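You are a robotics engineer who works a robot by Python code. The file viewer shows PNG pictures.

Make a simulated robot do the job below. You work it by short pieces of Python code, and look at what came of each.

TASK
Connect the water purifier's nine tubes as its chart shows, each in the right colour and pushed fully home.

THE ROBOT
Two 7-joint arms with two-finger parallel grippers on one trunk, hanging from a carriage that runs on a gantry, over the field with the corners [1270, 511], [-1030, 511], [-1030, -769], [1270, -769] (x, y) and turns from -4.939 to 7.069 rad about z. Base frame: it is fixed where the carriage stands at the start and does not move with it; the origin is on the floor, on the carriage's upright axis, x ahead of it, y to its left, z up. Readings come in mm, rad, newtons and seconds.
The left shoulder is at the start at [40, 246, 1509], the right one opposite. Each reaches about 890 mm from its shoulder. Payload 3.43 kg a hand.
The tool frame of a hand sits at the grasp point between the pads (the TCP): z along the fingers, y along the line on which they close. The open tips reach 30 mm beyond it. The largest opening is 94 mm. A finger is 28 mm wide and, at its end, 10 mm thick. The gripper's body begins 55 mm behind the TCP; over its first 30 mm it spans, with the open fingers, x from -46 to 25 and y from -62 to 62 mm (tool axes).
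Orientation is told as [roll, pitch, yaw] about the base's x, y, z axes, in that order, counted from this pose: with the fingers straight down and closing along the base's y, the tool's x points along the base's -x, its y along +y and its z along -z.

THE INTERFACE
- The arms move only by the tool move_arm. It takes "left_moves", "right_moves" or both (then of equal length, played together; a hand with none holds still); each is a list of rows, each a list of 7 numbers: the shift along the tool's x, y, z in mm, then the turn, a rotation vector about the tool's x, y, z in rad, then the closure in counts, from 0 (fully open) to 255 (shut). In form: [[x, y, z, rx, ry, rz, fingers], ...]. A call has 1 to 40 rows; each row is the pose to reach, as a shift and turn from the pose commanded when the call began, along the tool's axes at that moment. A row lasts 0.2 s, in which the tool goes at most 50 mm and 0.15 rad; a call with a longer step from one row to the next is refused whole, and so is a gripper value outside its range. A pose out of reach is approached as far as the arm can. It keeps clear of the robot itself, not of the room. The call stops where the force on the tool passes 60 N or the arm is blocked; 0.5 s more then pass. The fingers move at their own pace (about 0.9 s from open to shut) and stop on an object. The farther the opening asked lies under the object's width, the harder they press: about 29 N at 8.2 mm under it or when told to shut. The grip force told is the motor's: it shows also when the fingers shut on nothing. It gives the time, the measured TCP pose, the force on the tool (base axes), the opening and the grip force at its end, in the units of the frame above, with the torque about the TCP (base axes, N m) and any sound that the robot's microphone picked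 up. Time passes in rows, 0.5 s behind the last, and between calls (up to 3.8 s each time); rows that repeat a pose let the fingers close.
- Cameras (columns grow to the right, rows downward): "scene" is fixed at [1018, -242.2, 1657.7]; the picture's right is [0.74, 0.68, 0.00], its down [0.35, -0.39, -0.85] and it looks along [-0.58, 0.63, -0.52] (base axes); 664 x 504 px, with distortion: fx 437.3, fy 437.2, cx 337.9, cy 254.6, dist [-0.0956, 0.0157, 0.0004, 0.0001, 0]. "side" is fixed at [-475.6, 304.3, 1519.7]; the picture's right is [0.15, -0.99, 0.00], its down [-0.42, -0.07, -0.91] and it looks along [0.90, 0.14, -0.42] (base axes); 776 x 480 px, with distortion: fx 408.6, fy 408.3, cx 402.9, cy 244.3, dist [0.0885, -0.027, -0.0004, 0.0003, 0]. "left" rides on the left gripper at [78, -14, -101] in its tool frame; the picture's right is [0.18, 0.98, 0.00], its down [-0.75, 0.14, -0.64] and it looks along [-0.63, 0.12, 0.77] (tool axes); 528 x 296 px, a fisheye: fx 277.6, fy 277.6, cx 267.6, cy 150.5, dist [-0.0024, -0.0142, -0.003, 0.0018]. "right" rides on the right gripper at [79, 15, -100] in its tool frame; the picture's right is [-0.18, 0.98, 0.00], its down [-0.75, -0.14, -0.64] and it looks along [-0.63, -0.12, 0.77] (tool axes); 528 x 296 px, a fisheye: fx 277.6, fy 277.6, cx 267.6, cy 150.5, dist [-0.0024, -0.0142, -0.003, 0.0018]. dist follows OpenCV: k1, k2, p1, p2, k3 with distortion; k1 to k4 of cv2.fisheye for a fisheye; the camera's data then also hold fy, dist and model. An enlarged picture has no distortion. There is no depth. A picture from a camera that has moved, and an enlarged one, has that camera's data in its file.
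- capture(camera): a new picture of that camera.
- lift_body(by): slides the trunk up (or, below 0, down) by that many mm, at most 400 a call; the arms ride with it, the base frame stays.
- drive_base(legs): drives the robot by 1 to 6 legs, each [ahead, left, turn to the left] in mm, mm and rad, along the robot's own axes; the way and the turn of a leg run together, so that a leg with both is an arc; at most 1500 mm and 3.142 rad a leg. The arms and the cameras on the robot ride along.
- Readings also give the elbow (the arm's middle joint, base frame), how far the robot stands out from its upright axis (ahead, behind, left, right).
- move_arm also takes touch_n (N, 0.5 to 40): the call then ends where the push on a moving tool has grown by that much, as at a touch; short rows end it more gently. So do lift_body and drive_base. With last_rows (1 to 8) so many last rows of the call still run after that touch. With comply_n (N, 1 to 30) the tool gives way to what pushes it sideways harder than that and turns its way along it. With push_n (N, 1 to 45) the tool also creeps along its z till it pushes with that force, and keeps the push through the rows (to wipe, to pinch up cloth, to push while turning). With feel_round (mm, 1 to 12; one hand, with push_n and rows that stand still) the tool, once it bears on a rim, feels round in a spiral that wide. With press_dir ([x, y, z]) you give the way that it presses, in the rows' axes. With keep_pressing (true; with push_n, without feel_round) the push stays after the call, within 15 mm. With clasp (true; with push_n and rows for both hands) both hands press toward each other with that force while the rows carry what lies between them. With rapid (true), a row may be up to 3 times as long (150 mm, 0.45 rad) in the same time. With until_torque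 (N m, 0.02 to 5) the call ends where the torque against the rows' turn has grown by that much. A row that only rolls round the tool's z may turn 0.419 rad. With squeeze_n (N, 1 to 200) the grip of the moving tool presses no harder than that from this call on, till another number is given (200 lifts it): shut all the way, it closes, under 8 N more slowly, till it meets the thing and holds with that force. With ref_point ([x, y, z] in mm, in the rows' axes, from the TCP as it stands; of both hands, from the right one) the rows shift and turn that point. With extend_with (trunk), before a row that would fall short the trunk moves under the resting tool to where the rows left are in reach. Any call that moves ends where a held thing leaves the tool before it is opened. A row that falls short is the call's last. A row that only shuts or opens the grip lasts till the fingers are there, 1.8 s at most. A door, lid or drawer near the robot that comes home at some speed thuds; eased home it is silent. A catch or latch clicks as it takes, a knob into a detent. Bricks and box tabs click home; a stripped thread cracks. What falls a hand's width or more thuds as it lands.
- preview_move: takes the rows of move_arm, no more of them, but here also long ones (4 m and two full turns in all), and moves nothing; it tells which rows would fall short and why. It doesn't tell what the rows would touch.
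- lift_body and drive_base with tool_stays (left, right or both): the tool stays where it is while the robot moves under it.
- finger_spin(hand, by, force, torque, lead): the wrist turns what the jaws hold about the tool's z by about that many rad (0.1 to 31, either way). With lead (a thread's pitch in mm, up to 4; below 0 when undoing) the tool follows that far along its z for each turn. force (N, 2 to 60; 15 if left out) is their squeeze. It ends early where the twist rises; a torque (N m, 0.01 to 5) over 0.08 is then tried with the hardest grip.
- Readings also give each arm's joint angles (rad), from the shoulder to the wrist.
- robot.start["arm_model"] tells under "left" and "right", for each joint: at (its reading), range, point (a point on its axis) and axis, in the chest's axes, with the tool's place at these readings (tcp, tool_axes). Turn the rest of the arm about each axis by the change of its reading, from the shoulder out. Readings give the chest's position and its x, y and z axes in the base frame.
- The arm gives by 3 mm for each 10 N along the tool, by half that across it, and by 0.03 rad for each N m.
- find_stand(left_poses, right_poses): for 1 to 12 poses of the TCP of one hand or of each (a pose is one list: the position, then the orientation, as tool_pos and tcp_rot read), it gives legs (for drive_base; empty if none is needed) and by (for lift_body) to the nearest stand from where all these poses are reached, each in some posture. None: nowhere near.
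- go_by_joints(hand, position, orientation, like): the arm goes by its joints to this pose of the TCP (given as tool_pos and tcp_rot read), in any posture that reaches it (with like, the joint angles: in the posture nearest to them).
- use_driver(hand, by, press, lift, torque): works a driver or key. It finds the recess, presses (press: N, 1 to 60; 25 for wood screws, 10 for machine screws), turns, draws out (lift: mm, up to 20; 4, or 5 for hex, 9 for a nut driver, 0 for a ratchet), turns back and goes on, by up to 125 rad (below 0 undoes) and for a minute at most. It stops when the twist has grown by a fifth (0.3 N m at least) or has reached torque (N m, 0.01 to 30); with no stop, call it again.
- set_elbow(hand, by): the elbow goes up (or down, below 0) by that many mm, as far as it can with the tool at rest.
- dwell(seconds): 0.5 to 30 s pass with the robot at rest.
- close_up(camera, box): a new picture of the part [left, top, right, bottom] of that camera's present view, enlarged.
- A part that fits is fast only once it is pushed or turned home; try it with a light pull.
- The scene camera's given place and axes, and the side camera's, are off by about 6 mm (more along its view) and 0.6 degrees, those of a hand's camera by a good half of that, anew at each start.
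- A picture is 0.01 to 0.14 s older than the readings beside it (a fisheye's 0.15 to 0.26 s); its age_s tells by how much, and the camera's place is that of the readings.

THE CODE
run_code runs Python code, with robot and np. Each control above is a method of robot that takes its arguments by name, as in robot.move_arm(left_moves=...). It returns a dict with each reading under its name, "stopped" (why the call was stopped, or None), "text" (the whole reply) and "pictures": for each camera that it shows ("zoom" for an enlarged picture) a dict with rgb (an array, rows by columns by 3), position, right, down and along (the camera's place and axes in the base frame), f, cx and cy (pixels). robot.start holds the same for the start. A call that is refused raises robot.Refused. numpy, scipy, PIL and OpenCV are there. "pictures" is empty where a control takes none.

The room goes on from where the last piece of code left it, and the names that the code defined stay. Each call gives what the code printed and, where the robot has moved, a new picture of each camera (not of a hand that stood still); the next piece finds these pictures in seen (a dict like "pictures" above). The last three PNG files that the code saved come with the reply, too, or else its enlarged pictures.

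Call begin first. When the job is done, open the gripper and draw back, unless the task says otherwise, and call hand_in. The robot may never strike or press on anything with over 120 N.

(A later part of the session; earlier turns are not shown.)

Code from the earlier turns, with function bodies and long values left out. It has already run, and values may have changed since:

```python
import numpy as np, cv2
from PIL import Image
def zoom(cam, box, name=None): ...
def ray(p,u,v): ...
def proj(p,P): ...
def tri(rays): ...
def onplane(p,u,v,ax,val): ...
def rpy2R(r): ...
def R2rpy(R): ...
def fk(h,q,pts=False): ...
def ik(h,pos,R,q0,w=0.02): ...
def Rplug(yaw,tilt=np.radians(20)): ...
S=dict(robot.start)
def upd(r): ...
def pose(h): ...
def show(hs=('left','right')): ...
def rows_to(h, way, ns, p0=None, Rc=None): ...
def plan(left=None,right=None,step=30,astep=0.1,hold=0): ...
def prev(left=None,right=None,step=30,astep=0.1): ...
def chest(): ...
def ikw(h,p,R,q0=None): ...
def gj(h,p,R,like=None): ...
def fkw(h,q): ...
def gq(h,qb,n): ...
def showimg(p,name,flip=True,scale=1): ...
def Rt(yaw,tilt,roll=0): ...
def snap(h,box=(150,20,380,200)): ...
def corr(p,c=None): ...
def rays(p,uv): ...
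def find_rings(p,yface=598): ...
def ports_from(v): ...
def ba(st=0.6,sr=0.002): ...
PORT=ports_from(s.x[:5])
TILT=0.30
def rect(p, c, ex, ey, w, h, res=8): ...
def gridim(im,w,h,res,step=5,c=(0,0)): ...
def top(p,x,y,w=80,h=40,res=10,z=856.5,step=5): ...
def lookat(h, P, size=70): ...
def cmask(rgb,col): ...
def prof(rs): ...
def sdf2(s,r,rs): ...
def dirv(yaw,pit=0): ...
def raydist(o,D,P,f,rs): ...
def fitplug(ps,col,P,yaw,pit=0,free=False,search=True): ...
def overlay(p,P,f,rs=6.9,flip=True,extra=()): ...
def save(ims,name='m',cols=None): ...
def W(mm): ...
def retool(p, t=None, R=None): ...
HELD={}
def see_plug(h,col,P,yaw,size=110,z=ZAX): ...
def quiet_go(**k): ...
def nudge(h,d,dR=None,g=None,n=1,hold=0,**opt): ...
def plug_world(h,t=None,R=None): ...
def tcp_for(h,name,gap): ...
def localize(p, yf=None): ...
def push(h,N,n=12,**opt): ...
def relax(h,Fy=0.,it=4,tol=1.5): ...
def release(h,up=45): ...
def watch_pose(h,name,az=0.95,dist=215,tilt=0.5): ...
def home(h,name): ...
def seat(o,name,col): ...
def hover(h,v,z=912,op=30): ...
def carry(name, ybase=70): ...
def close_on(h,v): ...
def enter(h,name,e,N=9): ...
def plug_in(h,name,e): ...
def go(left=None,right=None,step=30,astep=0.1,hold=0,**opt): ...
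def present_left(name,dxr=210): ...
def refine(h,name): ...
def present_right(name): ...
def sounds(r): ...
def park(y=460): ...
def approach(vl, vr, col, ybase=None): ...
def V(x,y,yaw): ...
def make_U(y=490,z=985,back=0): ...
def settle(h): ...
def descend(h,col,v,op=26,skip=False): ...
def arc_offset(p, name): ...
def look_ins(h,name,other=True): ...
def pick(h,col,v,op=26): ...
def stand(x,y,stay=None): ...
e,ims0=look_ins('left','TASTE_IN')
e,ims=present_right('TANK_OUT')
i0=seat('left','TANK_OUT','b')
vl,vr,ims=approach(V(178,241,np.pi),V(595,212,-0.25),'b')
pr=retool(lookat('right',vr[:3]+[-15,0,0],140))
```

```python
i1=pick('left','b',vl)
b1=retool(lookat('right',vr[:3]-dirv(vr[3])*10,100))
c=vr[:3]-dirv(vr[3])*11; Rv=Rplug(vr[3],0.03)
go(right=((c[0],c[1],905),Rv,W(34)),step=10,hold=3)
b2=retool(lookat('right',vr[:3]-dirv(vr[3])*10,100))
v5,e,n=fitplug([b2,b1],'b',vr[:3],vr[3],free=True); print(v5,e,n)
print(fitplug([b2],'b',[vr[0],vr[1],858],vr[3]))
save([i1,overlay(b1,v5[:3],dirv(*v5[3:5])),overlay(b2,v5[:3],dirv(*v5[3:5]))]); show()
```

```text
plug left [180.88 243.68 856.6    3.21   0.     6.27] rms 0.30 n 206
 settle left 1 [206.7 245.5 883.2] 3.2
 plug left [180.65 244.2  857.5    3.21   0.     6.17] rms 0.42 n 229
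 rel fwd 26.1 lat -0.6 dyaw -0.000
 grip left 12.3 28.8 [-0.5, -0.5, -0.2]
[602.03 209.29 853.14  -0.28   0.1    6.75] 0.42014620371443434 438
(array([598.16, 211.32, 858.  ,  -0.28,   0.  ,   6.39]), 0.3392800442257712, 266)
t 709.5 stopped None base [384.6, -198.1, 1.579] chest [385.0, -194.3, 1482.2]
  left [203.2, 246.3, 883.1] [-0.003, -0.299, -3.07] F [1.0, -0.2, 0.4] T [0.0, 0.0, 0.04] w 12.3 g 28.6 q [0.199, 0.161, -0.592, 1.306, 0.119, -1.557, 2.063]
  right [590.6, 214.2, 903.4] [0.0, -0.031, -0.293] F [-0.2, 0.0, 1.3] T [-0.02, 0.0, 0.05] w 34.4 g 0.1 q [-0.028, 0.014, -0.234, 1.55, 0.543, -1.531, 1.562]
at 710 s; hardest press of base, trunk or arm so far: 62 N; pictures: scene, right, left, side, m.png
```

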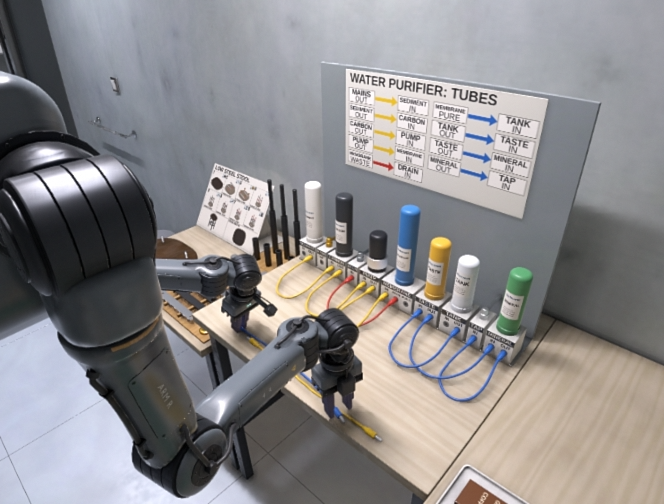

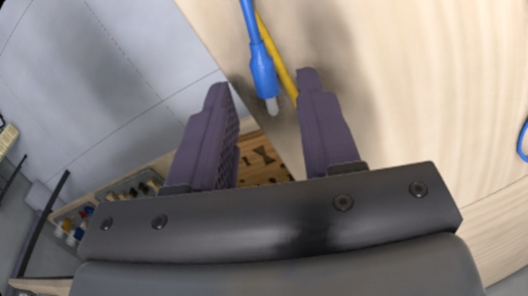

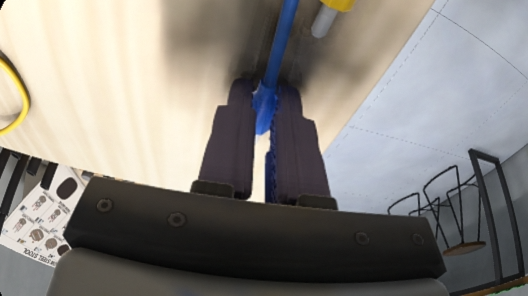

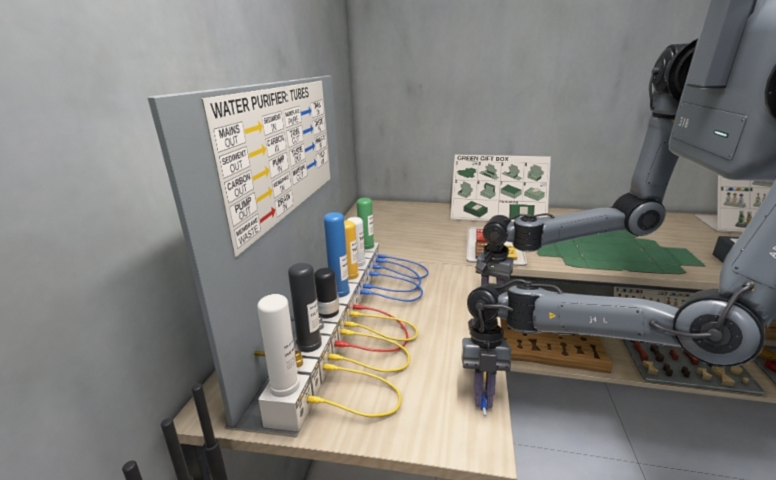

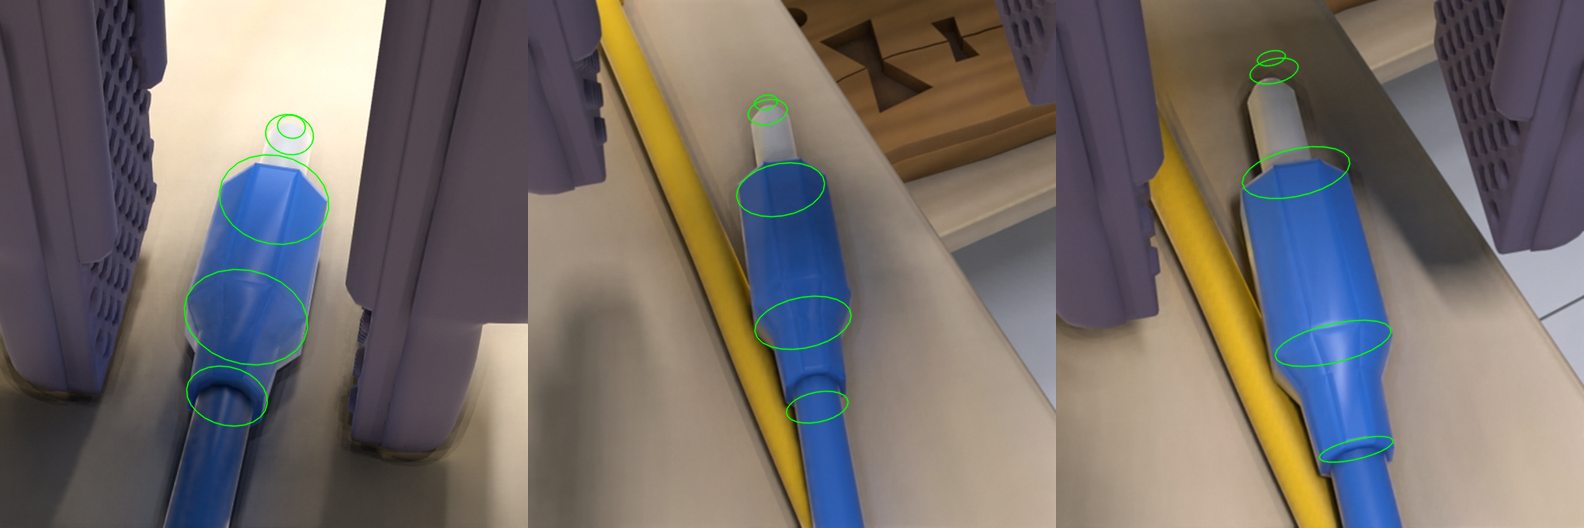

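```python
f=dirv(-0.28); c=np.array([599,210.7,857])-f*11; Rv=Rplug(-0.28,0.0)
go(right=((c[0],c[1],893),Rv,W(22)),step=5,hold=3)
r=quiet_go(right=((c[0],c[1],885.5),Rv),step=0.7,touch_n=2); print(bool(r['stopped'])); show(['right'])
nudge('right',[0,0,0.3])
b=lookat('right',c,110)
nudge('right',[0,0,0],g=255,hold=4); show(['right'])
b2=lookat('right',c,110)
save([b['rgb'][::-1,::-1],b2['rgb'][::-1,::-1]])
```

```text
True
t 714.0 stopped stopped in row 12 (right hand): the force on the tool changed by as much as was asked; the commanded pose now lies on the row's line, as far along as the tool got base [384.5, -198.1, 1.579] chest [385.0, -194.2, 1482.2]
  right [587.3, 214.0, 885.2] [0.003, 0.001, -0.283] F [0.0, 0.3, 1.5] T [0.0, -0.02, -0.01] w 22.1 g 0.0 q [-0.037, -0.047, -0.159, 1.503, 0.501, -1.456, 1.515]
t 716.0 stopped None base [384.6, -198.1, 1.579] chest [385.0, -194.2, 1482.2]
  right [587.5, 214.3, 885.4] [-0.003, 0.004, -0.279] F [0.4, 1.3, 0.6] T [0.04, -0.03, 0.03] w 12.2 g 29.0 q [-0.033, -0.052, -0.148, 1.499, 0.496, -1.463, 1.51]
at 716 s; hardest press of base, trunk or arm so far: 62 N; pictures: scene, right, side, m.png
```

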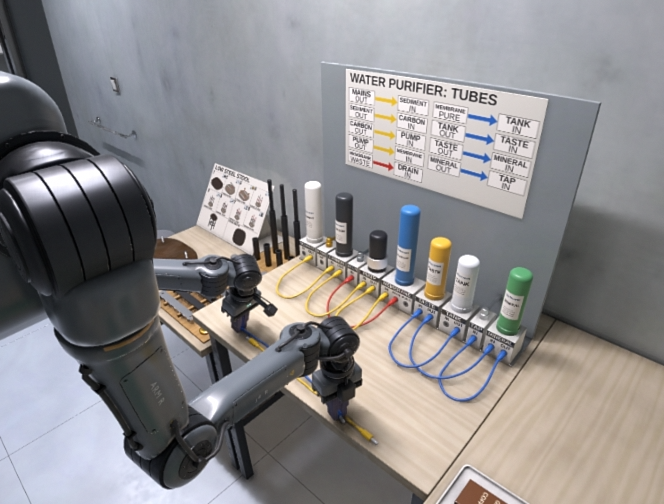

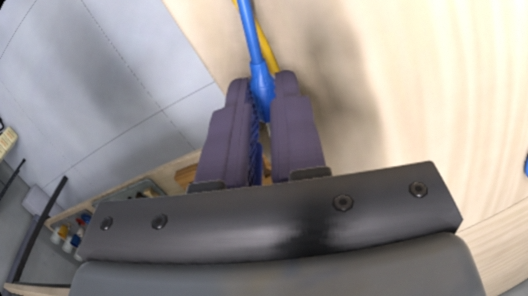

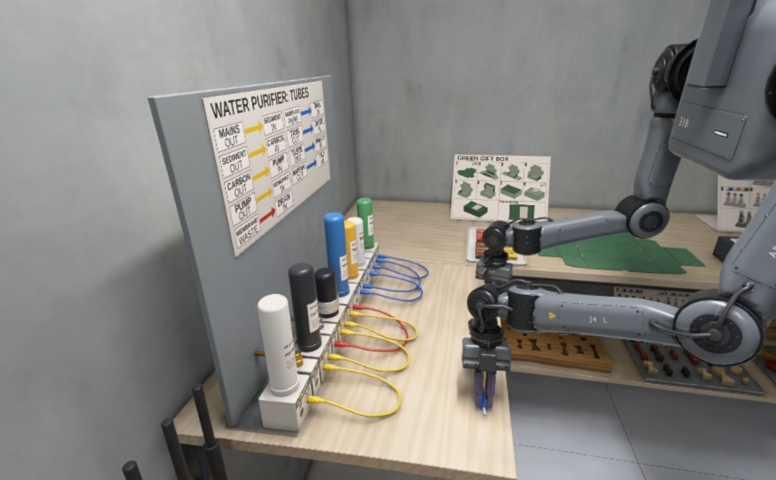

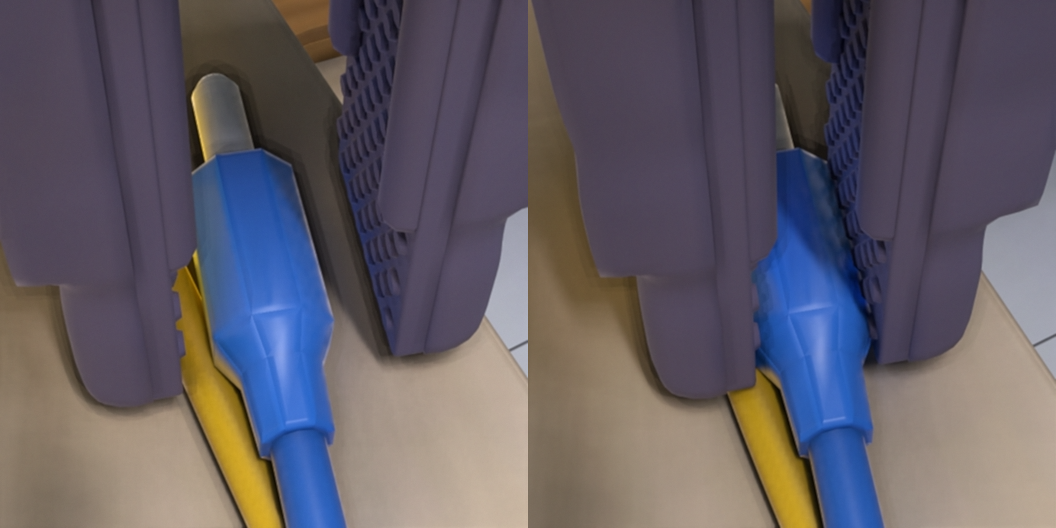

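```python
(pl,Rl),(pr,Rr)=pose('left'),pose('right')
Rn=Rplug(-0.05,0.0); Rl2=Rplug(np.pi+0.03,TILT)
go(left=[(pl+[0,0,6],Rl),(pl+[1,0,22],Rl),((206,325,905),Rl2),((206,325,888),Rl2)],
   right=[(pr+[0,0,6],Rr),(pr+[0,0,22],Rr),((590,320,907),Rn),((590,320,888),Rn)],step=7,astep=0.05)
nudge('right',[0,0,-2],n=2,hold=1); show()
nudge('right',[0,0,0],g=W(26),hold=4)
go(right=[((590,320,915),Rn),((577,321,925),Rplug(-0.05,TILT),W(40))],step=10,hold=2)
vr,i1=see_plug('right','b',[601,319.5],-0.05,130)
save([i1])
```

```text
t 722.0 stopped None base [384.6, -198.1, 1.579] chest [384.9, -194.2, 1482.2]
  left [204.9, 323.0, 888.6] [-0.001, -0.3, -3.114] F [-0.1, 0.2, -0.4] T [-0.02, 0.02, -0.01] w 12.3 g 29.5 q [0.41, 0.058, -0.545, 0.998, 0.091, -1.471, 1.976]
  right [590.3, 319.3, 887.1] [0.002, -0.006, -0.048] F [0.6, -0.2, -0.3] T [-0.01, 0.0, 0.03] w 12.2 g 29.1 q [0.284, -0.077, -0.077, 1.119, 0.346, -1.395, 1.377]
 plug right [605.16 318.12 856.6   -0.13   0.     6.33] rms 0.29 n 163
at 725 s; hardest press of base, trunk or arm so far: 62 N; pictures: scene, right, left, side, m.png
```

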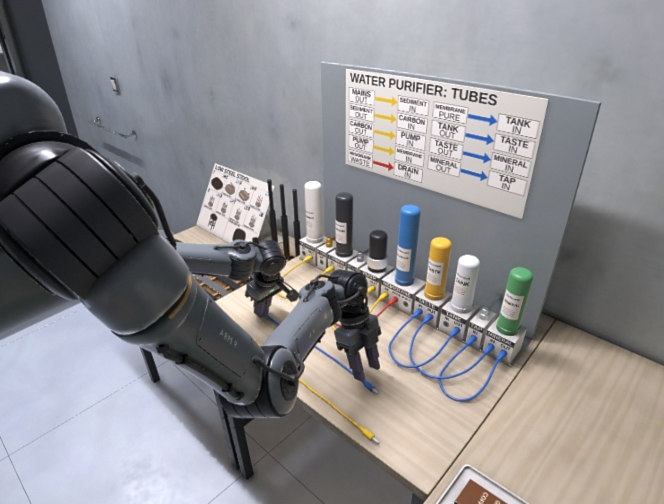

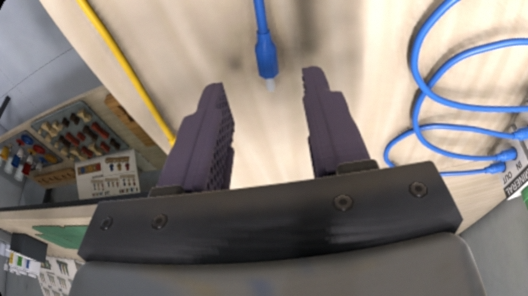

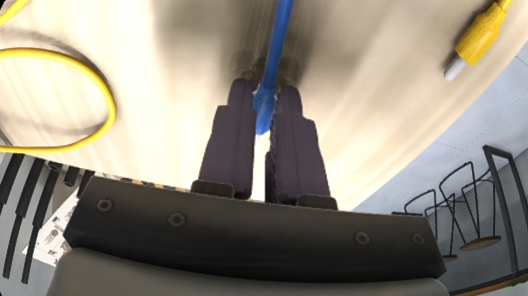

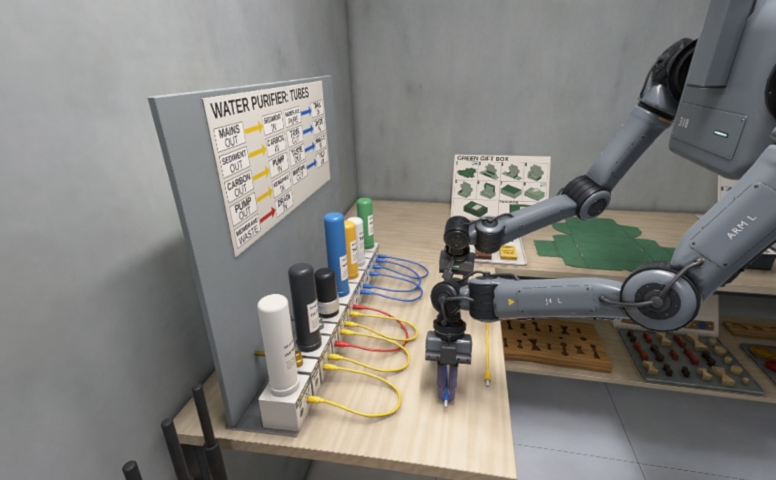

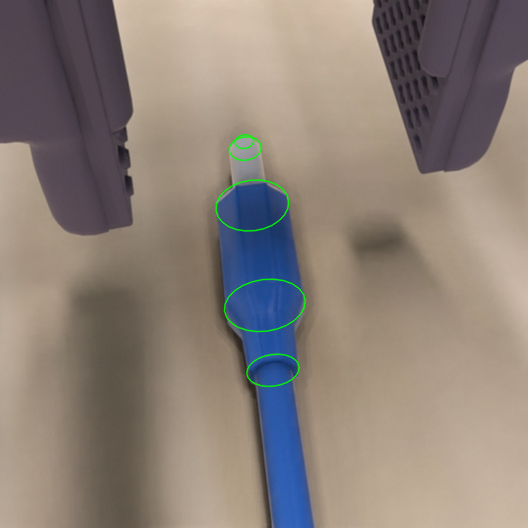

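```python
nudge('left',[0,0,5],n=2)
stand(385,-100,'both'); show()
vr,i0=see_plug('right','b',vr,vr[3],130)
i2=pick('right','b',vr)
make_U()
stand(PORT['PURE'][0]+100,65)
e,ims=present_left('PURE'); save([i2]+ims); show()
```

```text
base [387.5, -100.4, 1.577] [384.6, -98.8, 1481.6]
t 728.5 stopped None base [387.5, -100.4, 1.577] chest [384.6, -98.8, 1481.6]
  left [205.0, 324.7, 891.6] [-0.001, -0.3, -3.116] F [-0.2, -1.2, -0.1] T [0.03, -0.01, -0.01] w 12.3 g 28.9 q [0.157, 0.195, -0.625, 1.401, 0.175, -1.592, 2.005]
  right [577.1, 319.9, 926.1] [0.001, -0.301, -0.049] F [0.1, -0.3, -0.1] T [-0.04, -0.01, 0.01] w 40.0 g 0.1 q [0.175, 0.25, -0.73, 1.497, 0.672, -1.698, 1.63]
 plug right [604.48 325.42 856.6   -0.08   0.     6.32] rms 0.31 n 164
 plug right [605.13 325.28 856.6   -0.09   0.     6.3 ] rms 0.28 n 200
 settle right 2 [581.1 328.8 883.3] 2.8
 plug right [603.37 326.49 857.6   -0.08   0.     6.09] rms 0.38 n 212
 rel fwd 22.4 lat -0.5 dyaw 0.004
 grip right 12.1 28.7 [0.5, 0.2, 0.7]
 base [599.8, 68.3, 1.58] [601.0, 68.1, 1482.4]
  no rings
  arc (array([-2.09,  1.2 ]), 28)
 tip-port [ 2.47 -4.51  0.45]
  no rings
  arc (array([ 0.08, -0.74]), 42)
 tip-port [-0.4  -4.71 -0.61]
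  arc other (array([ 0.27, -0.32]), 113)
t 749.4 stopped None base [600.1, 68.5, 1.58] chest [601.3, 68.4, 1482.4]
  left [497.4, 555.0, 910.7] [-0.001, -0.296, 1.568] F [-0.2, 0.9, -0.6] T [0.0, -0.02, 0.02] w 12.3 g 29.6 q [0.218, 0.199, -0.593, 1.41, -0.354, -1.211, 0.937]
  right [708.3, 525.9, 956.9] [-0.003, -0.303, 1.721] F [-0.1, -0.2, 0.4] T [-0.02, -0.01, -0.03] w 12.1 g 28.5 q [0.017, 0.119, -0.424, 1.676, -0.112, -1.353, 0.412]
at 749 s; hardest press of base, trunk or arm so far: 62 N; pictures: scene, right, left, side, m.png
```

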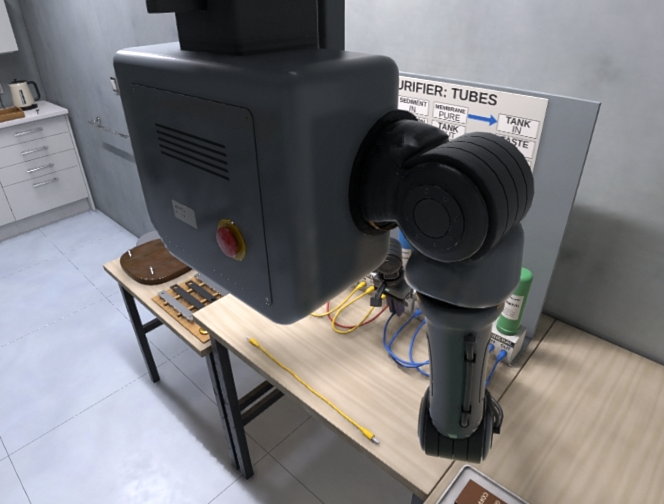

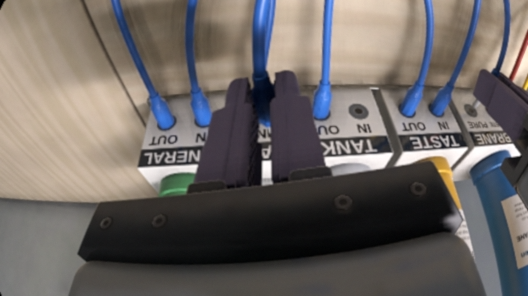

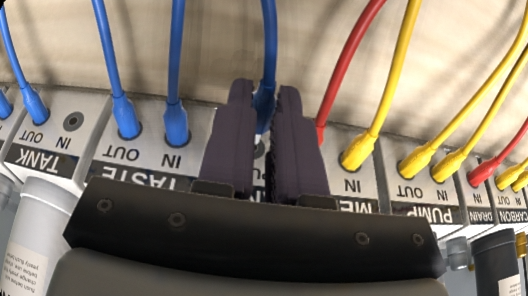

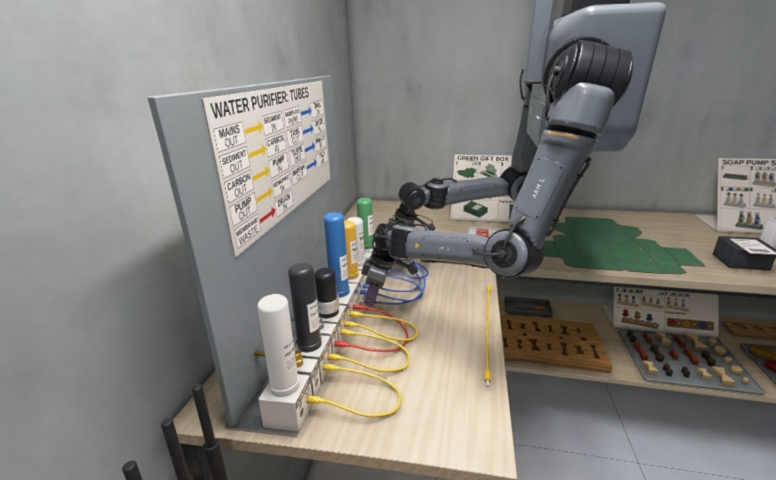

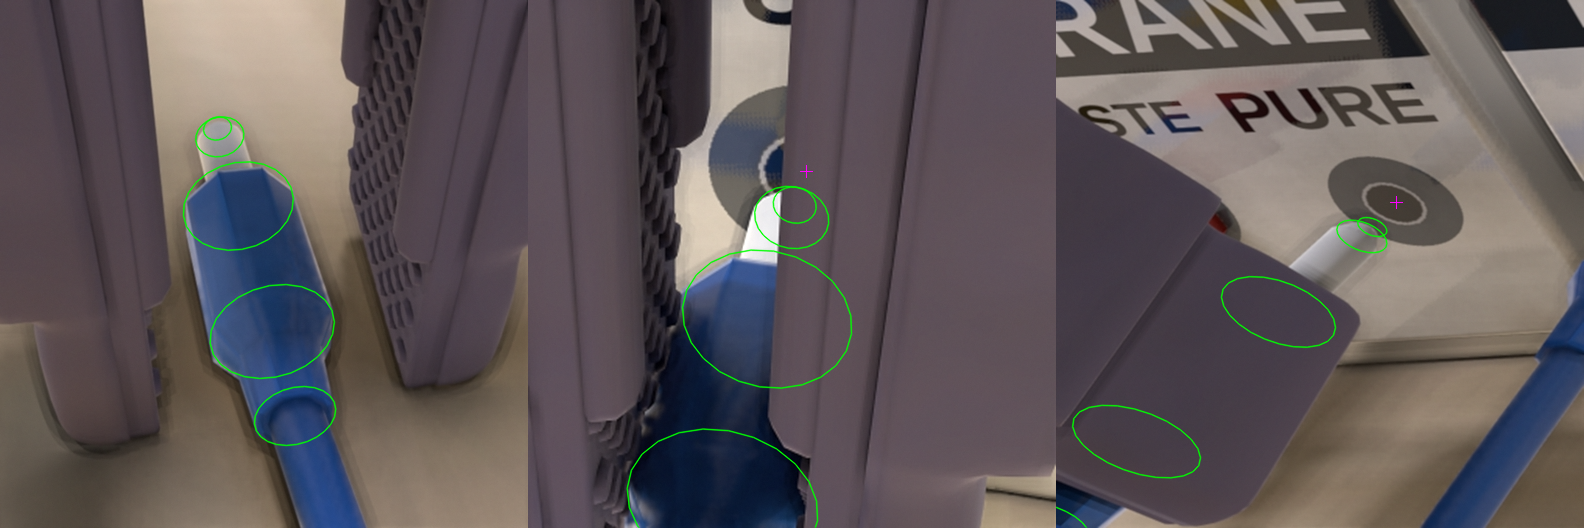

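```python
plug_in('left','PURE',np.array([-0.5,-5.2,-0.6]))
e,ims=present_right('TANK_IN')
save(ims); show()
```

```text
entered 8.1 F [1.2, -2.4, 1.5] []
 push 20 ['heard: snap'] F [0.0, -21.2, 7.8] T [-0.33, 0.0, 0.08] w 12.3
 front-port [ 0.27 -0.31 -0.54] snap True rot [0.003, -0.278, 1.565]
 relax 4.5 [495.8 577.2 912.2] [-0.3, 4.2, -2.2]
 moved under pull 0.6
 relax 0 [495.8 577.2 912.3] [-0.7, -0.6, 0.8]
 open 20.2 [-0.4, -0.1, -0.5]
 base [541.9, 69.6, 1.581] [544.6, 68.6, 1482.0]
  no rings
  arc (array([ 0.46, -0.85]), 39)
 tip-port [-0.09 -6.08  0.4 ]
  no rings
  arc (array([ 0.46, -0.85]), 39)
 tip-port [-0.1  -6.08  0.4 ]
  arc other (array([2.13, 0.2 ]), 100)
t 774.7 stopped None base [541.8, 69.5, 1.581] chest [544.6, 68.7, 1482.0]
  left [486.6, 462.5, 982.4] [0.002, -0.495, 0.621] F [-0.1, 0.0, -1.0] T [-0.01, 0.03, -0.03] w 93.9 g 0.1 q [-0.045, 0.176, -0.311, 1.805, -0.995, -1.058, 0.422]
  right [628.1, 554.2, 911.8] [-0.001, -0.296, 1.573] F [0.5, -0.1, 0.2] T [0.01, 0.02, 0.01] w 12.1 g 28.9 q [0.148, 0.084, -0.543, 1.412, 0.026, -1.243, 0.527]
at 775 s; hardest press of base, trunk or arm so far: 62 N; pictures: scene, right, left, side, m.png
```

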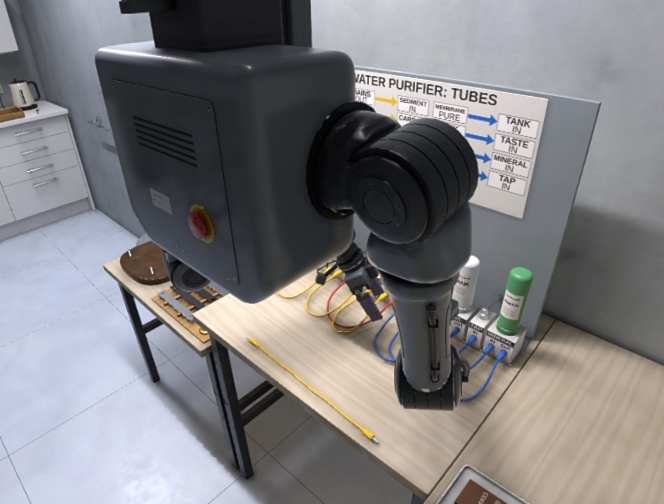

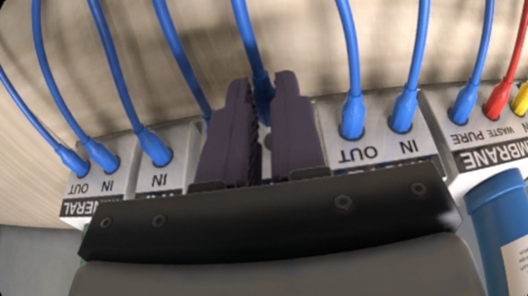

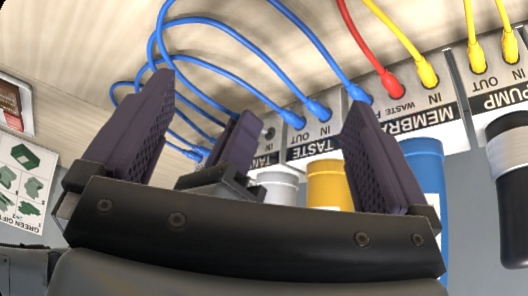

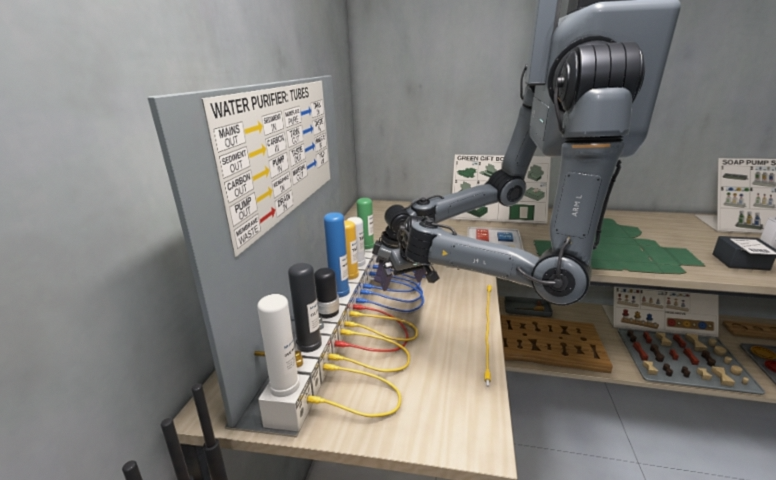

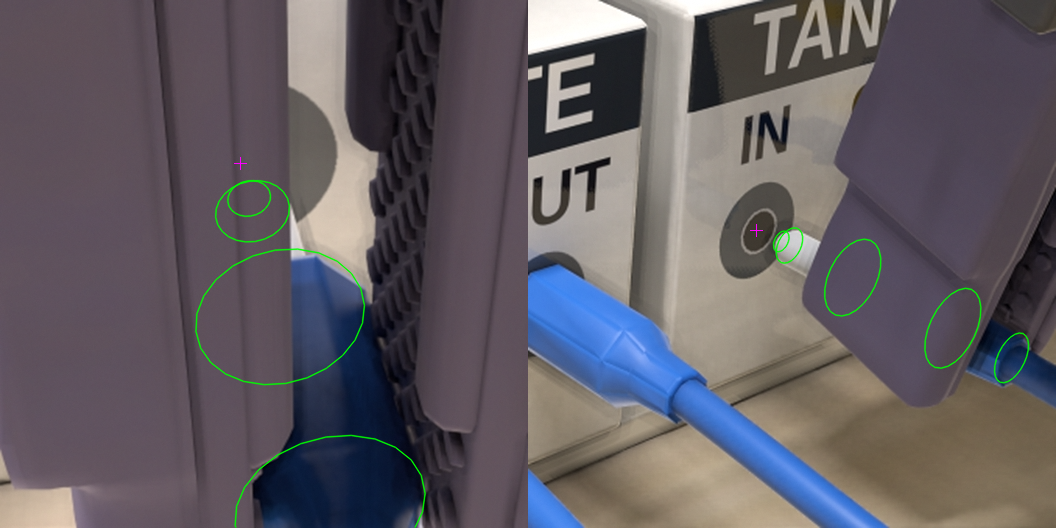

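```python
plug_in('right','TANK_IN',np.array([0.1,-6.3,0.0]))
i0=seat('left','TANK_IN','b')
vl,vr,ims=approach(V(261,233,np.pi),V(688,213,-0.08),'y')
save([i0]+ims); show()
```

```text
entered 6.8 F [-1.3, -3.3, 1.3] []
 push 20 ['heard: snap'] F [0.1, -18.9, 8.7] T [-0.19, 0.01, -0.07] w 12.1
 front-port [-0.04 -0.39 -0.25] snap True rot [-0.003, -0.281, 1.577]
 relax 4.5 [628.3 577.1 911.6] [-2.5, 5.1, -4.1]
 moved under pull 0.1
 relax 0 [628.1 577.2 911.7] [-0.4, -0.8, 0.9]
 open 20.4 [1.1, 0.1, -0.9]
  no rings
 seat TANK_IN [-0.29 -0.45  0.  ] rms 0.26
 base [476.8, -194.2, 1.576] [475.5, -197.5, 1482.6]
 plug left [261.22 234.59 856.6    3.13   0.     6.66] rms 0.24 n 163
 plug right [686.47 215.26 856.6   -0.07   0.     6.82] rms 0.15 n 160
t 799.4 stopped None base [476.6, -194.6, 1.576] chest [475.5, -197.8, 1482.6]
  left [284.5, 233.6, 935.9] [0.003, -0.294, -3.14] F [0.5, -0.4, 1.3] T [0.02, 0.02, -0.03] w 45.8 g 0.0 q [0.157, 0.225, -0.6, 1.527, 0.211, -1.696, 1.915]
  right [664.9, 214.2, 934.4] [-0.002, -0.301, -0.079] F [0.1, 0.5, 0.6] T [0.01, -0.01, -0.01] w 46.2 g 0.1 q [0.169, 0.272, -0.745, 1.545, 0.66, -1.738, 1.688]
at 799 s; hardest press of base, trunk or arm so far: 62 N; pictures: scene, right, left, side, m.png
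```

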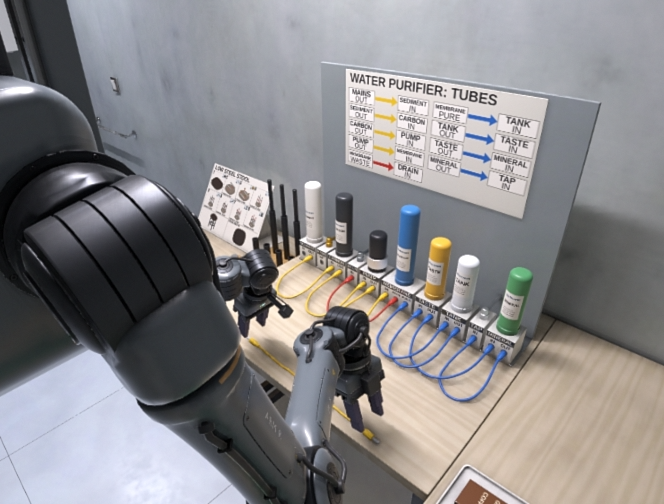

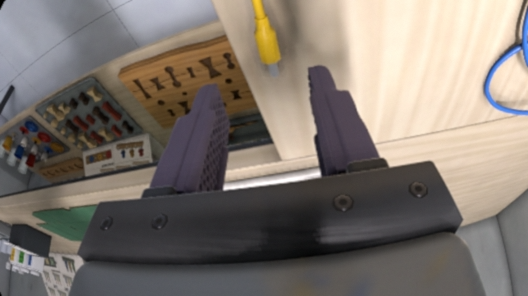

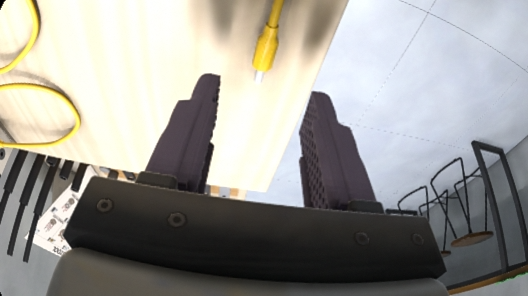

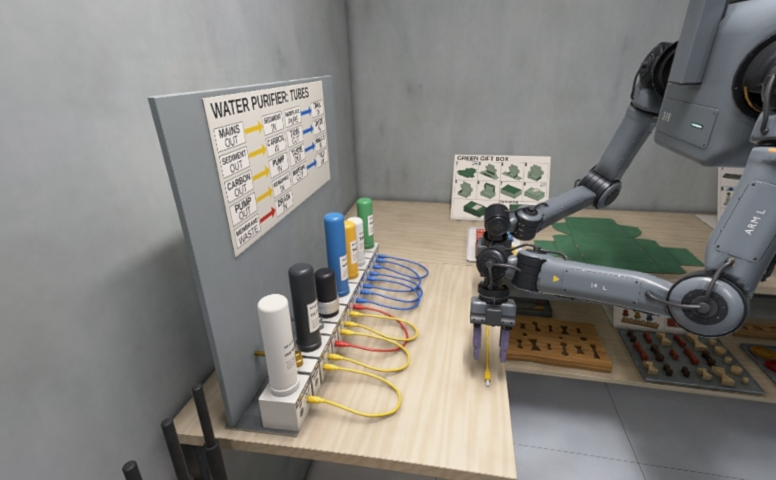

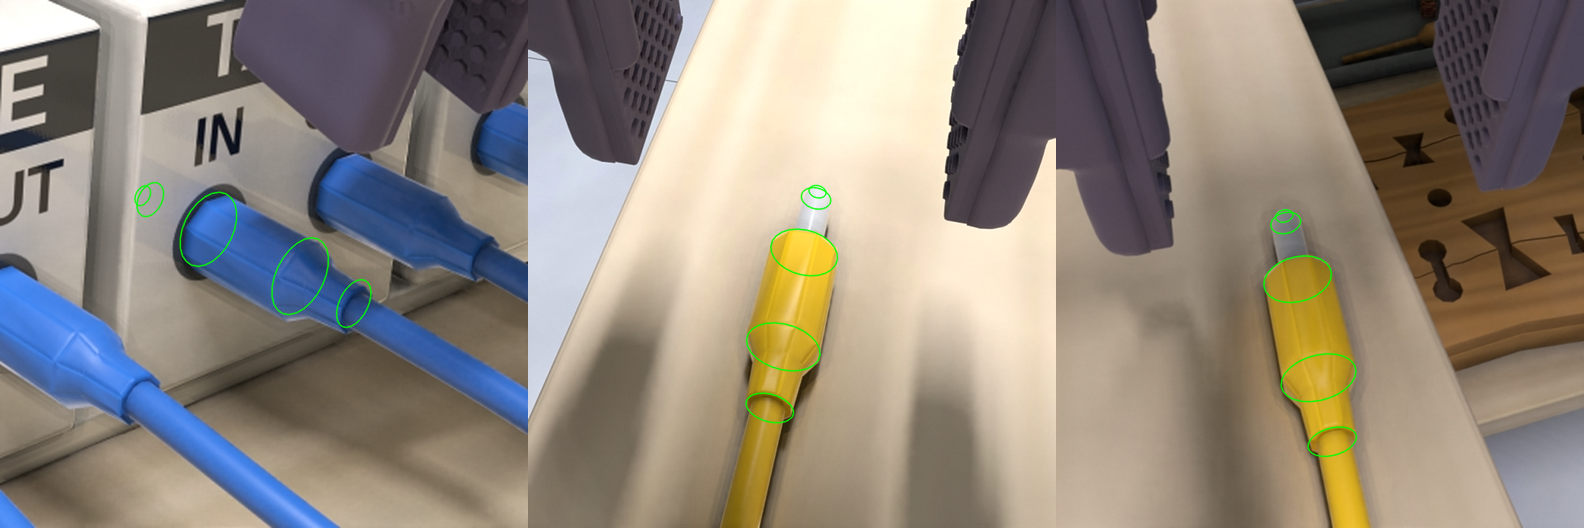

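```python
i2=pick('right','y',vr)
i1=pick('left','y',vl)
make_U()
stand(PORT['SED_IN'][0]+100,68)
e,ims=present_left('SED_IN'); save(ims); show()
```

```text
plug right [686.05 216.13 856.6   -0.07   0.     6.94] rms 0.28 n 219
 settle right 1 [661.9 217.5 882.5] 3.3
 plug right [682.03 217.44 856.8   -0.04   0.     8.32] rms 0.49 n 230
 rel fwd 20.1 lat 0.7 dyaw 0.036
 grip right 12.2 29.3 [-0.6, -0.1, 0.1]
 plug left [263.13 234.8  856.6    3.13   0.     6.69] rms 0.33 n 218
 settle left 1 [285.9 233.6 883.2] 3.8
 plug left [262.36 234.35 857.5    3.14   0.     6.76] rms 0.34 n 192
 rel fwd 23.5 lat -0.6 dyaw -0.004
 grip left 12.4 29.1 [-0.6, 0.4, 0.1]
 base [188.2, 72.4, 1.58] [186.0, 71.5, 1481.6]
  no rings
  arc (array([-0.09,  0.61]), 39)
 tip-port [ 0.65 -6.88  0.11]
  no rings
  arc (array([-0.09,  0.62]), 39)
 tip-port [ 0.65 -6.88  0.11]
  arc other (array([ 0.86, -1.28]), 110)
t 827.1 stopped None base [187.9, 72.6, 1.58] chest [185.8, 71.7, 1481.6]
  left [87.4, 552.5, 912.6] [0.001, -0.3, 1.568] F [0.1, 0.3, 0.8] T [0.0, -0.05, 0.03] w 12.4 g 29.2 q [0.201, 0.187, -0.599, 1.424, -0.29, -1.22, 0.881]
  right [294.9, 523.9, 955.0] [-0.002, -0.299, 1.722] F [0.2, -0.5, 0.0] T [-0.01, 0.03, -0.02] w 12.2 g 28.9 q [0.007, 0.124, -0.41, 1.682, -0.15, -1.349, 0.436]
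at 827 s; hardest press of base, trunk or arm so far: 62 N; pictures: scene, right, left, side, m.png
```

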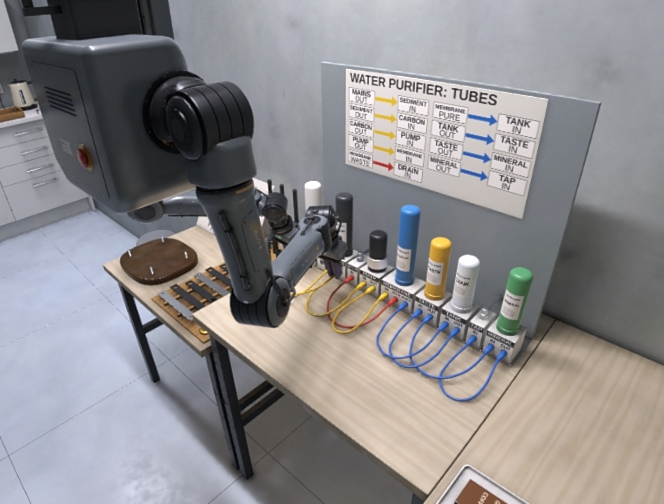

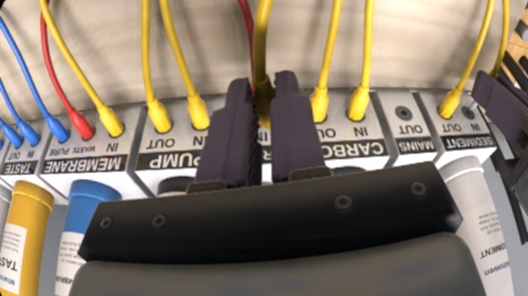

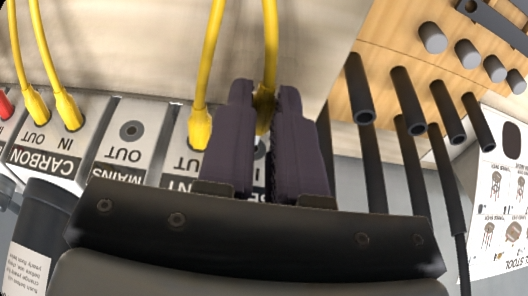

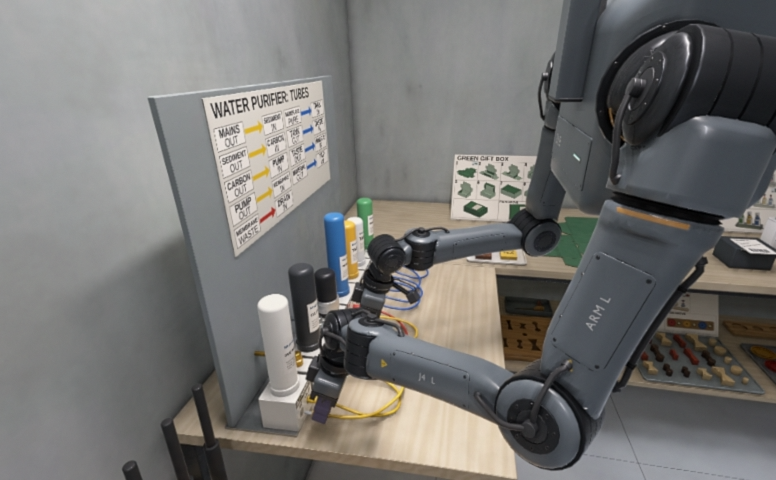

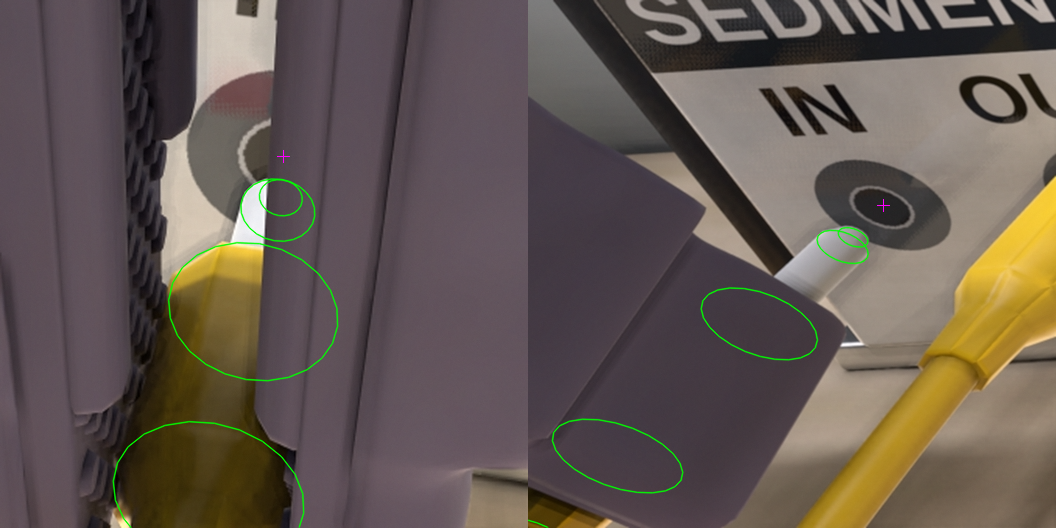

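```python
plug_in('left','SED_IN',np.array([0.6,-6.6,0.2]))
HELD['right']['fwd']+=3.5
e,ims=present_right('MAINS')
save([i2]+ims); show()
```

```text
entered 10.6 F [0.7, -2.2, -0.7] []
 push 20 ['heard: snap'] F [0.7, -20.6, 8.6] T [-0.28, 0.01, 0.08] w 12.4
 front-port [ 0.21  0.51 -0.26] snap True rot [0.002, -0.285, 1.567]
 relax 4.5 [ 87.2 576.9 911.6] [-1.3, 4.0, -4.5]
 moved under pull -0.3
 relax 0 [ 87.1 576.8 911.5] [0.0, -1.3, 2.5]
 open 20.3 [-0.2, 0.3, 1.0]
 base [88.7, 66.3, 1.575] [85.3, 70.0, 1481.2]
  no rings
  arc (array([1.06, 0.78]), 39)
 tip-port [-0.2  -6.1  -0.41]
  no rings
  arc (array([1.06, 0.77]), 39)
 tip-port [-0.2 -6.1 -0.4]
  arc other (array([ 1.53, -0.28]), 119)
t 855.6 stopped None base [88.6, 66.3, 1.575] chest [85.2, 70.0, 1481.2]
  left [27.5, 464.0, 979.3] [-0.003, -0.502, 0.622] F [0.2, 0.1, -0.1] T [0.0, 0.0, 0.01] w 94.2 g 0.1 q [-0.079, 0.129, -0.262, 1.806, -0.984, -1.075, 0.346]
  right [169.3, 550.3, 912.4] [-0.001, -0.301, 1.568] F [-0.6, 0.7, -1.1] T [0.01, 0.02, -0.01] w 12.2 g 28.9 q [0.133, 0.105, -0.559, 1.438, 0.012, -1.241, 0.564]
at 856 s; hardest press of base, trunk or arm so far: 62 N; pictures: scene, right, left, side, m.png
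```

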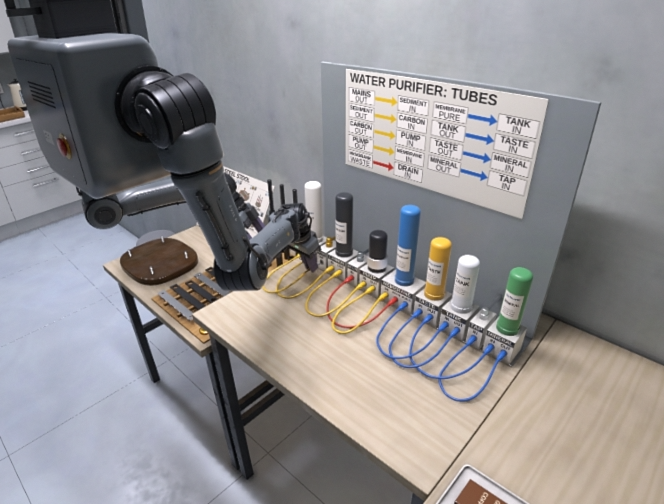

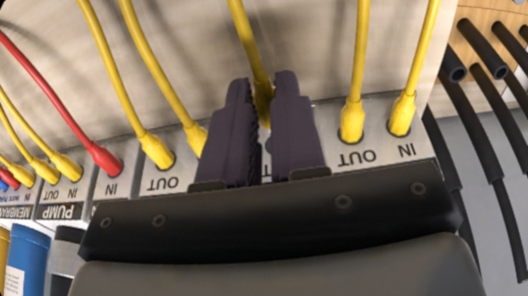

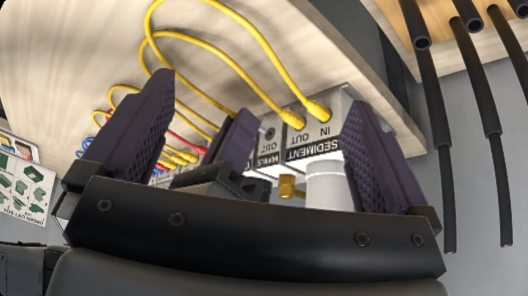

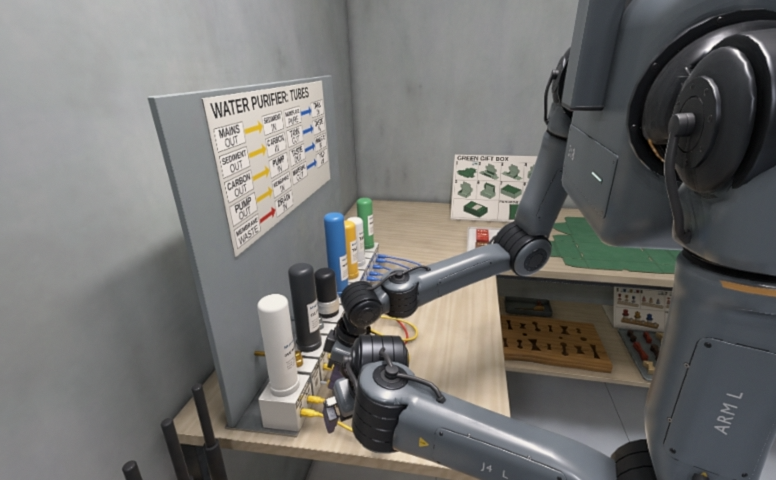

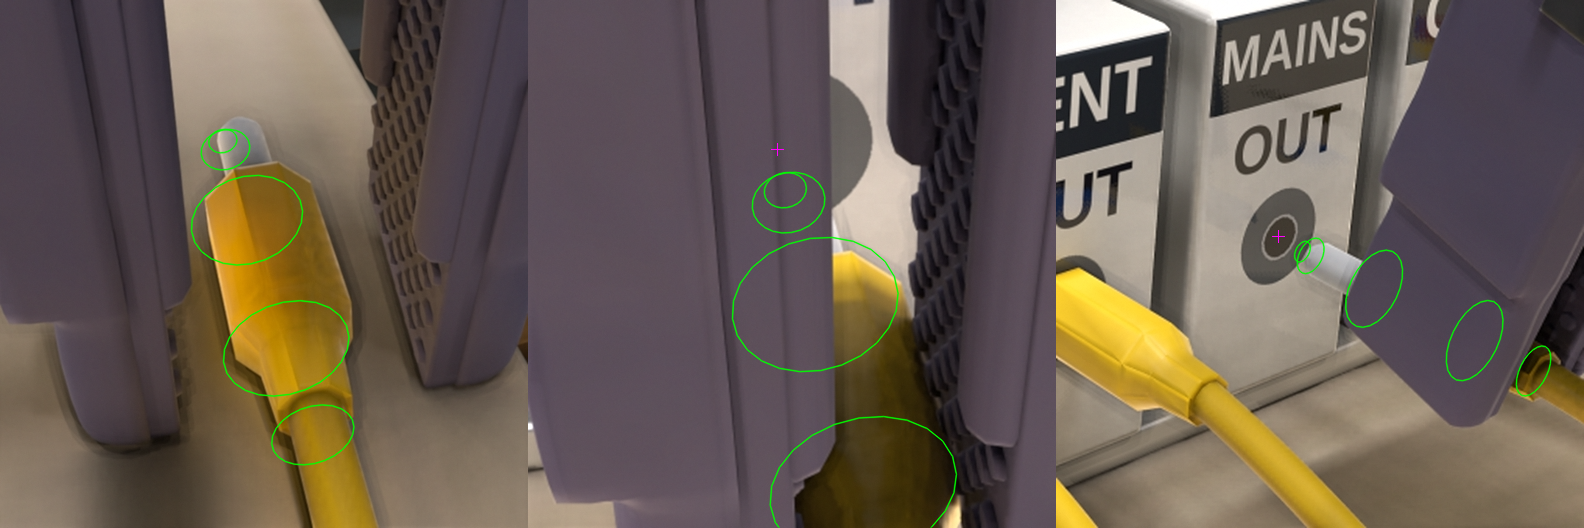

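```python
HELD['right']['fwd']-=1.5; HELD['right']['dz']-=0.4
plug_in('right','MAINS',np.array([0.2,-7.5,-0.8]))
i0=seat('left','MAINS','y'); i1=seat('left','SED_IN','y')
save([i0,i1]); show()
```

```text
entered 6.2 F [0.3, -4.0, -0.3] []
 push 20 ['heard: snap'] F [1.9, -20.6, 6.8] T [-0.27, -0.01, 0.03] w 12.2
 front-port [ 0.98 -0.84 -0.18] snap True rot [-0.003, -0.285, 1.571]
 relax 4.5 [169.9 575.  912.3] [-0.1, 2.9, -6.2]
 moved under pull 0.7
 relax 0 [169.9 574.9 912.2] [0.4, 2.3, -1.1]
 open 20.4 [-0.1, -0.4, -0.8]
  no rings
 seat MAINS [2.34 0.4  0.  ] rms 0.21
  no rings
 seat SED_IN [2.09 0.67 0.  ] rms 0.21
t 871.4 stopped None base [88.6, 66.3, 1.575] chest [85.8, 69.8, 1482.2]
  left [26.9, 464.1, 980.1] [0.003, -0.499, 0.617] F [-0.1, 1.0, 0.0] T [0.04, -0.04, 0.01] w 94.2 g 0.0 q [-0.08, 0.133, -0.269, 1.808, -0.97, -1.077, 0.339]
  right [169.1, 555.4, 955.9] [0.0, -0.303, 1.57] F [0.5, 0.6, -0.7] T [0.0, -0.01, 0.02] w 20.4 g 0.0 q [0.134, 0.101, -0.529, 1.555, 0.0, -1.361, 0.546]
at 871 s; hardest press of base, trunk or arm so far: 62 N; pictures: scene, right, side, m.png
```

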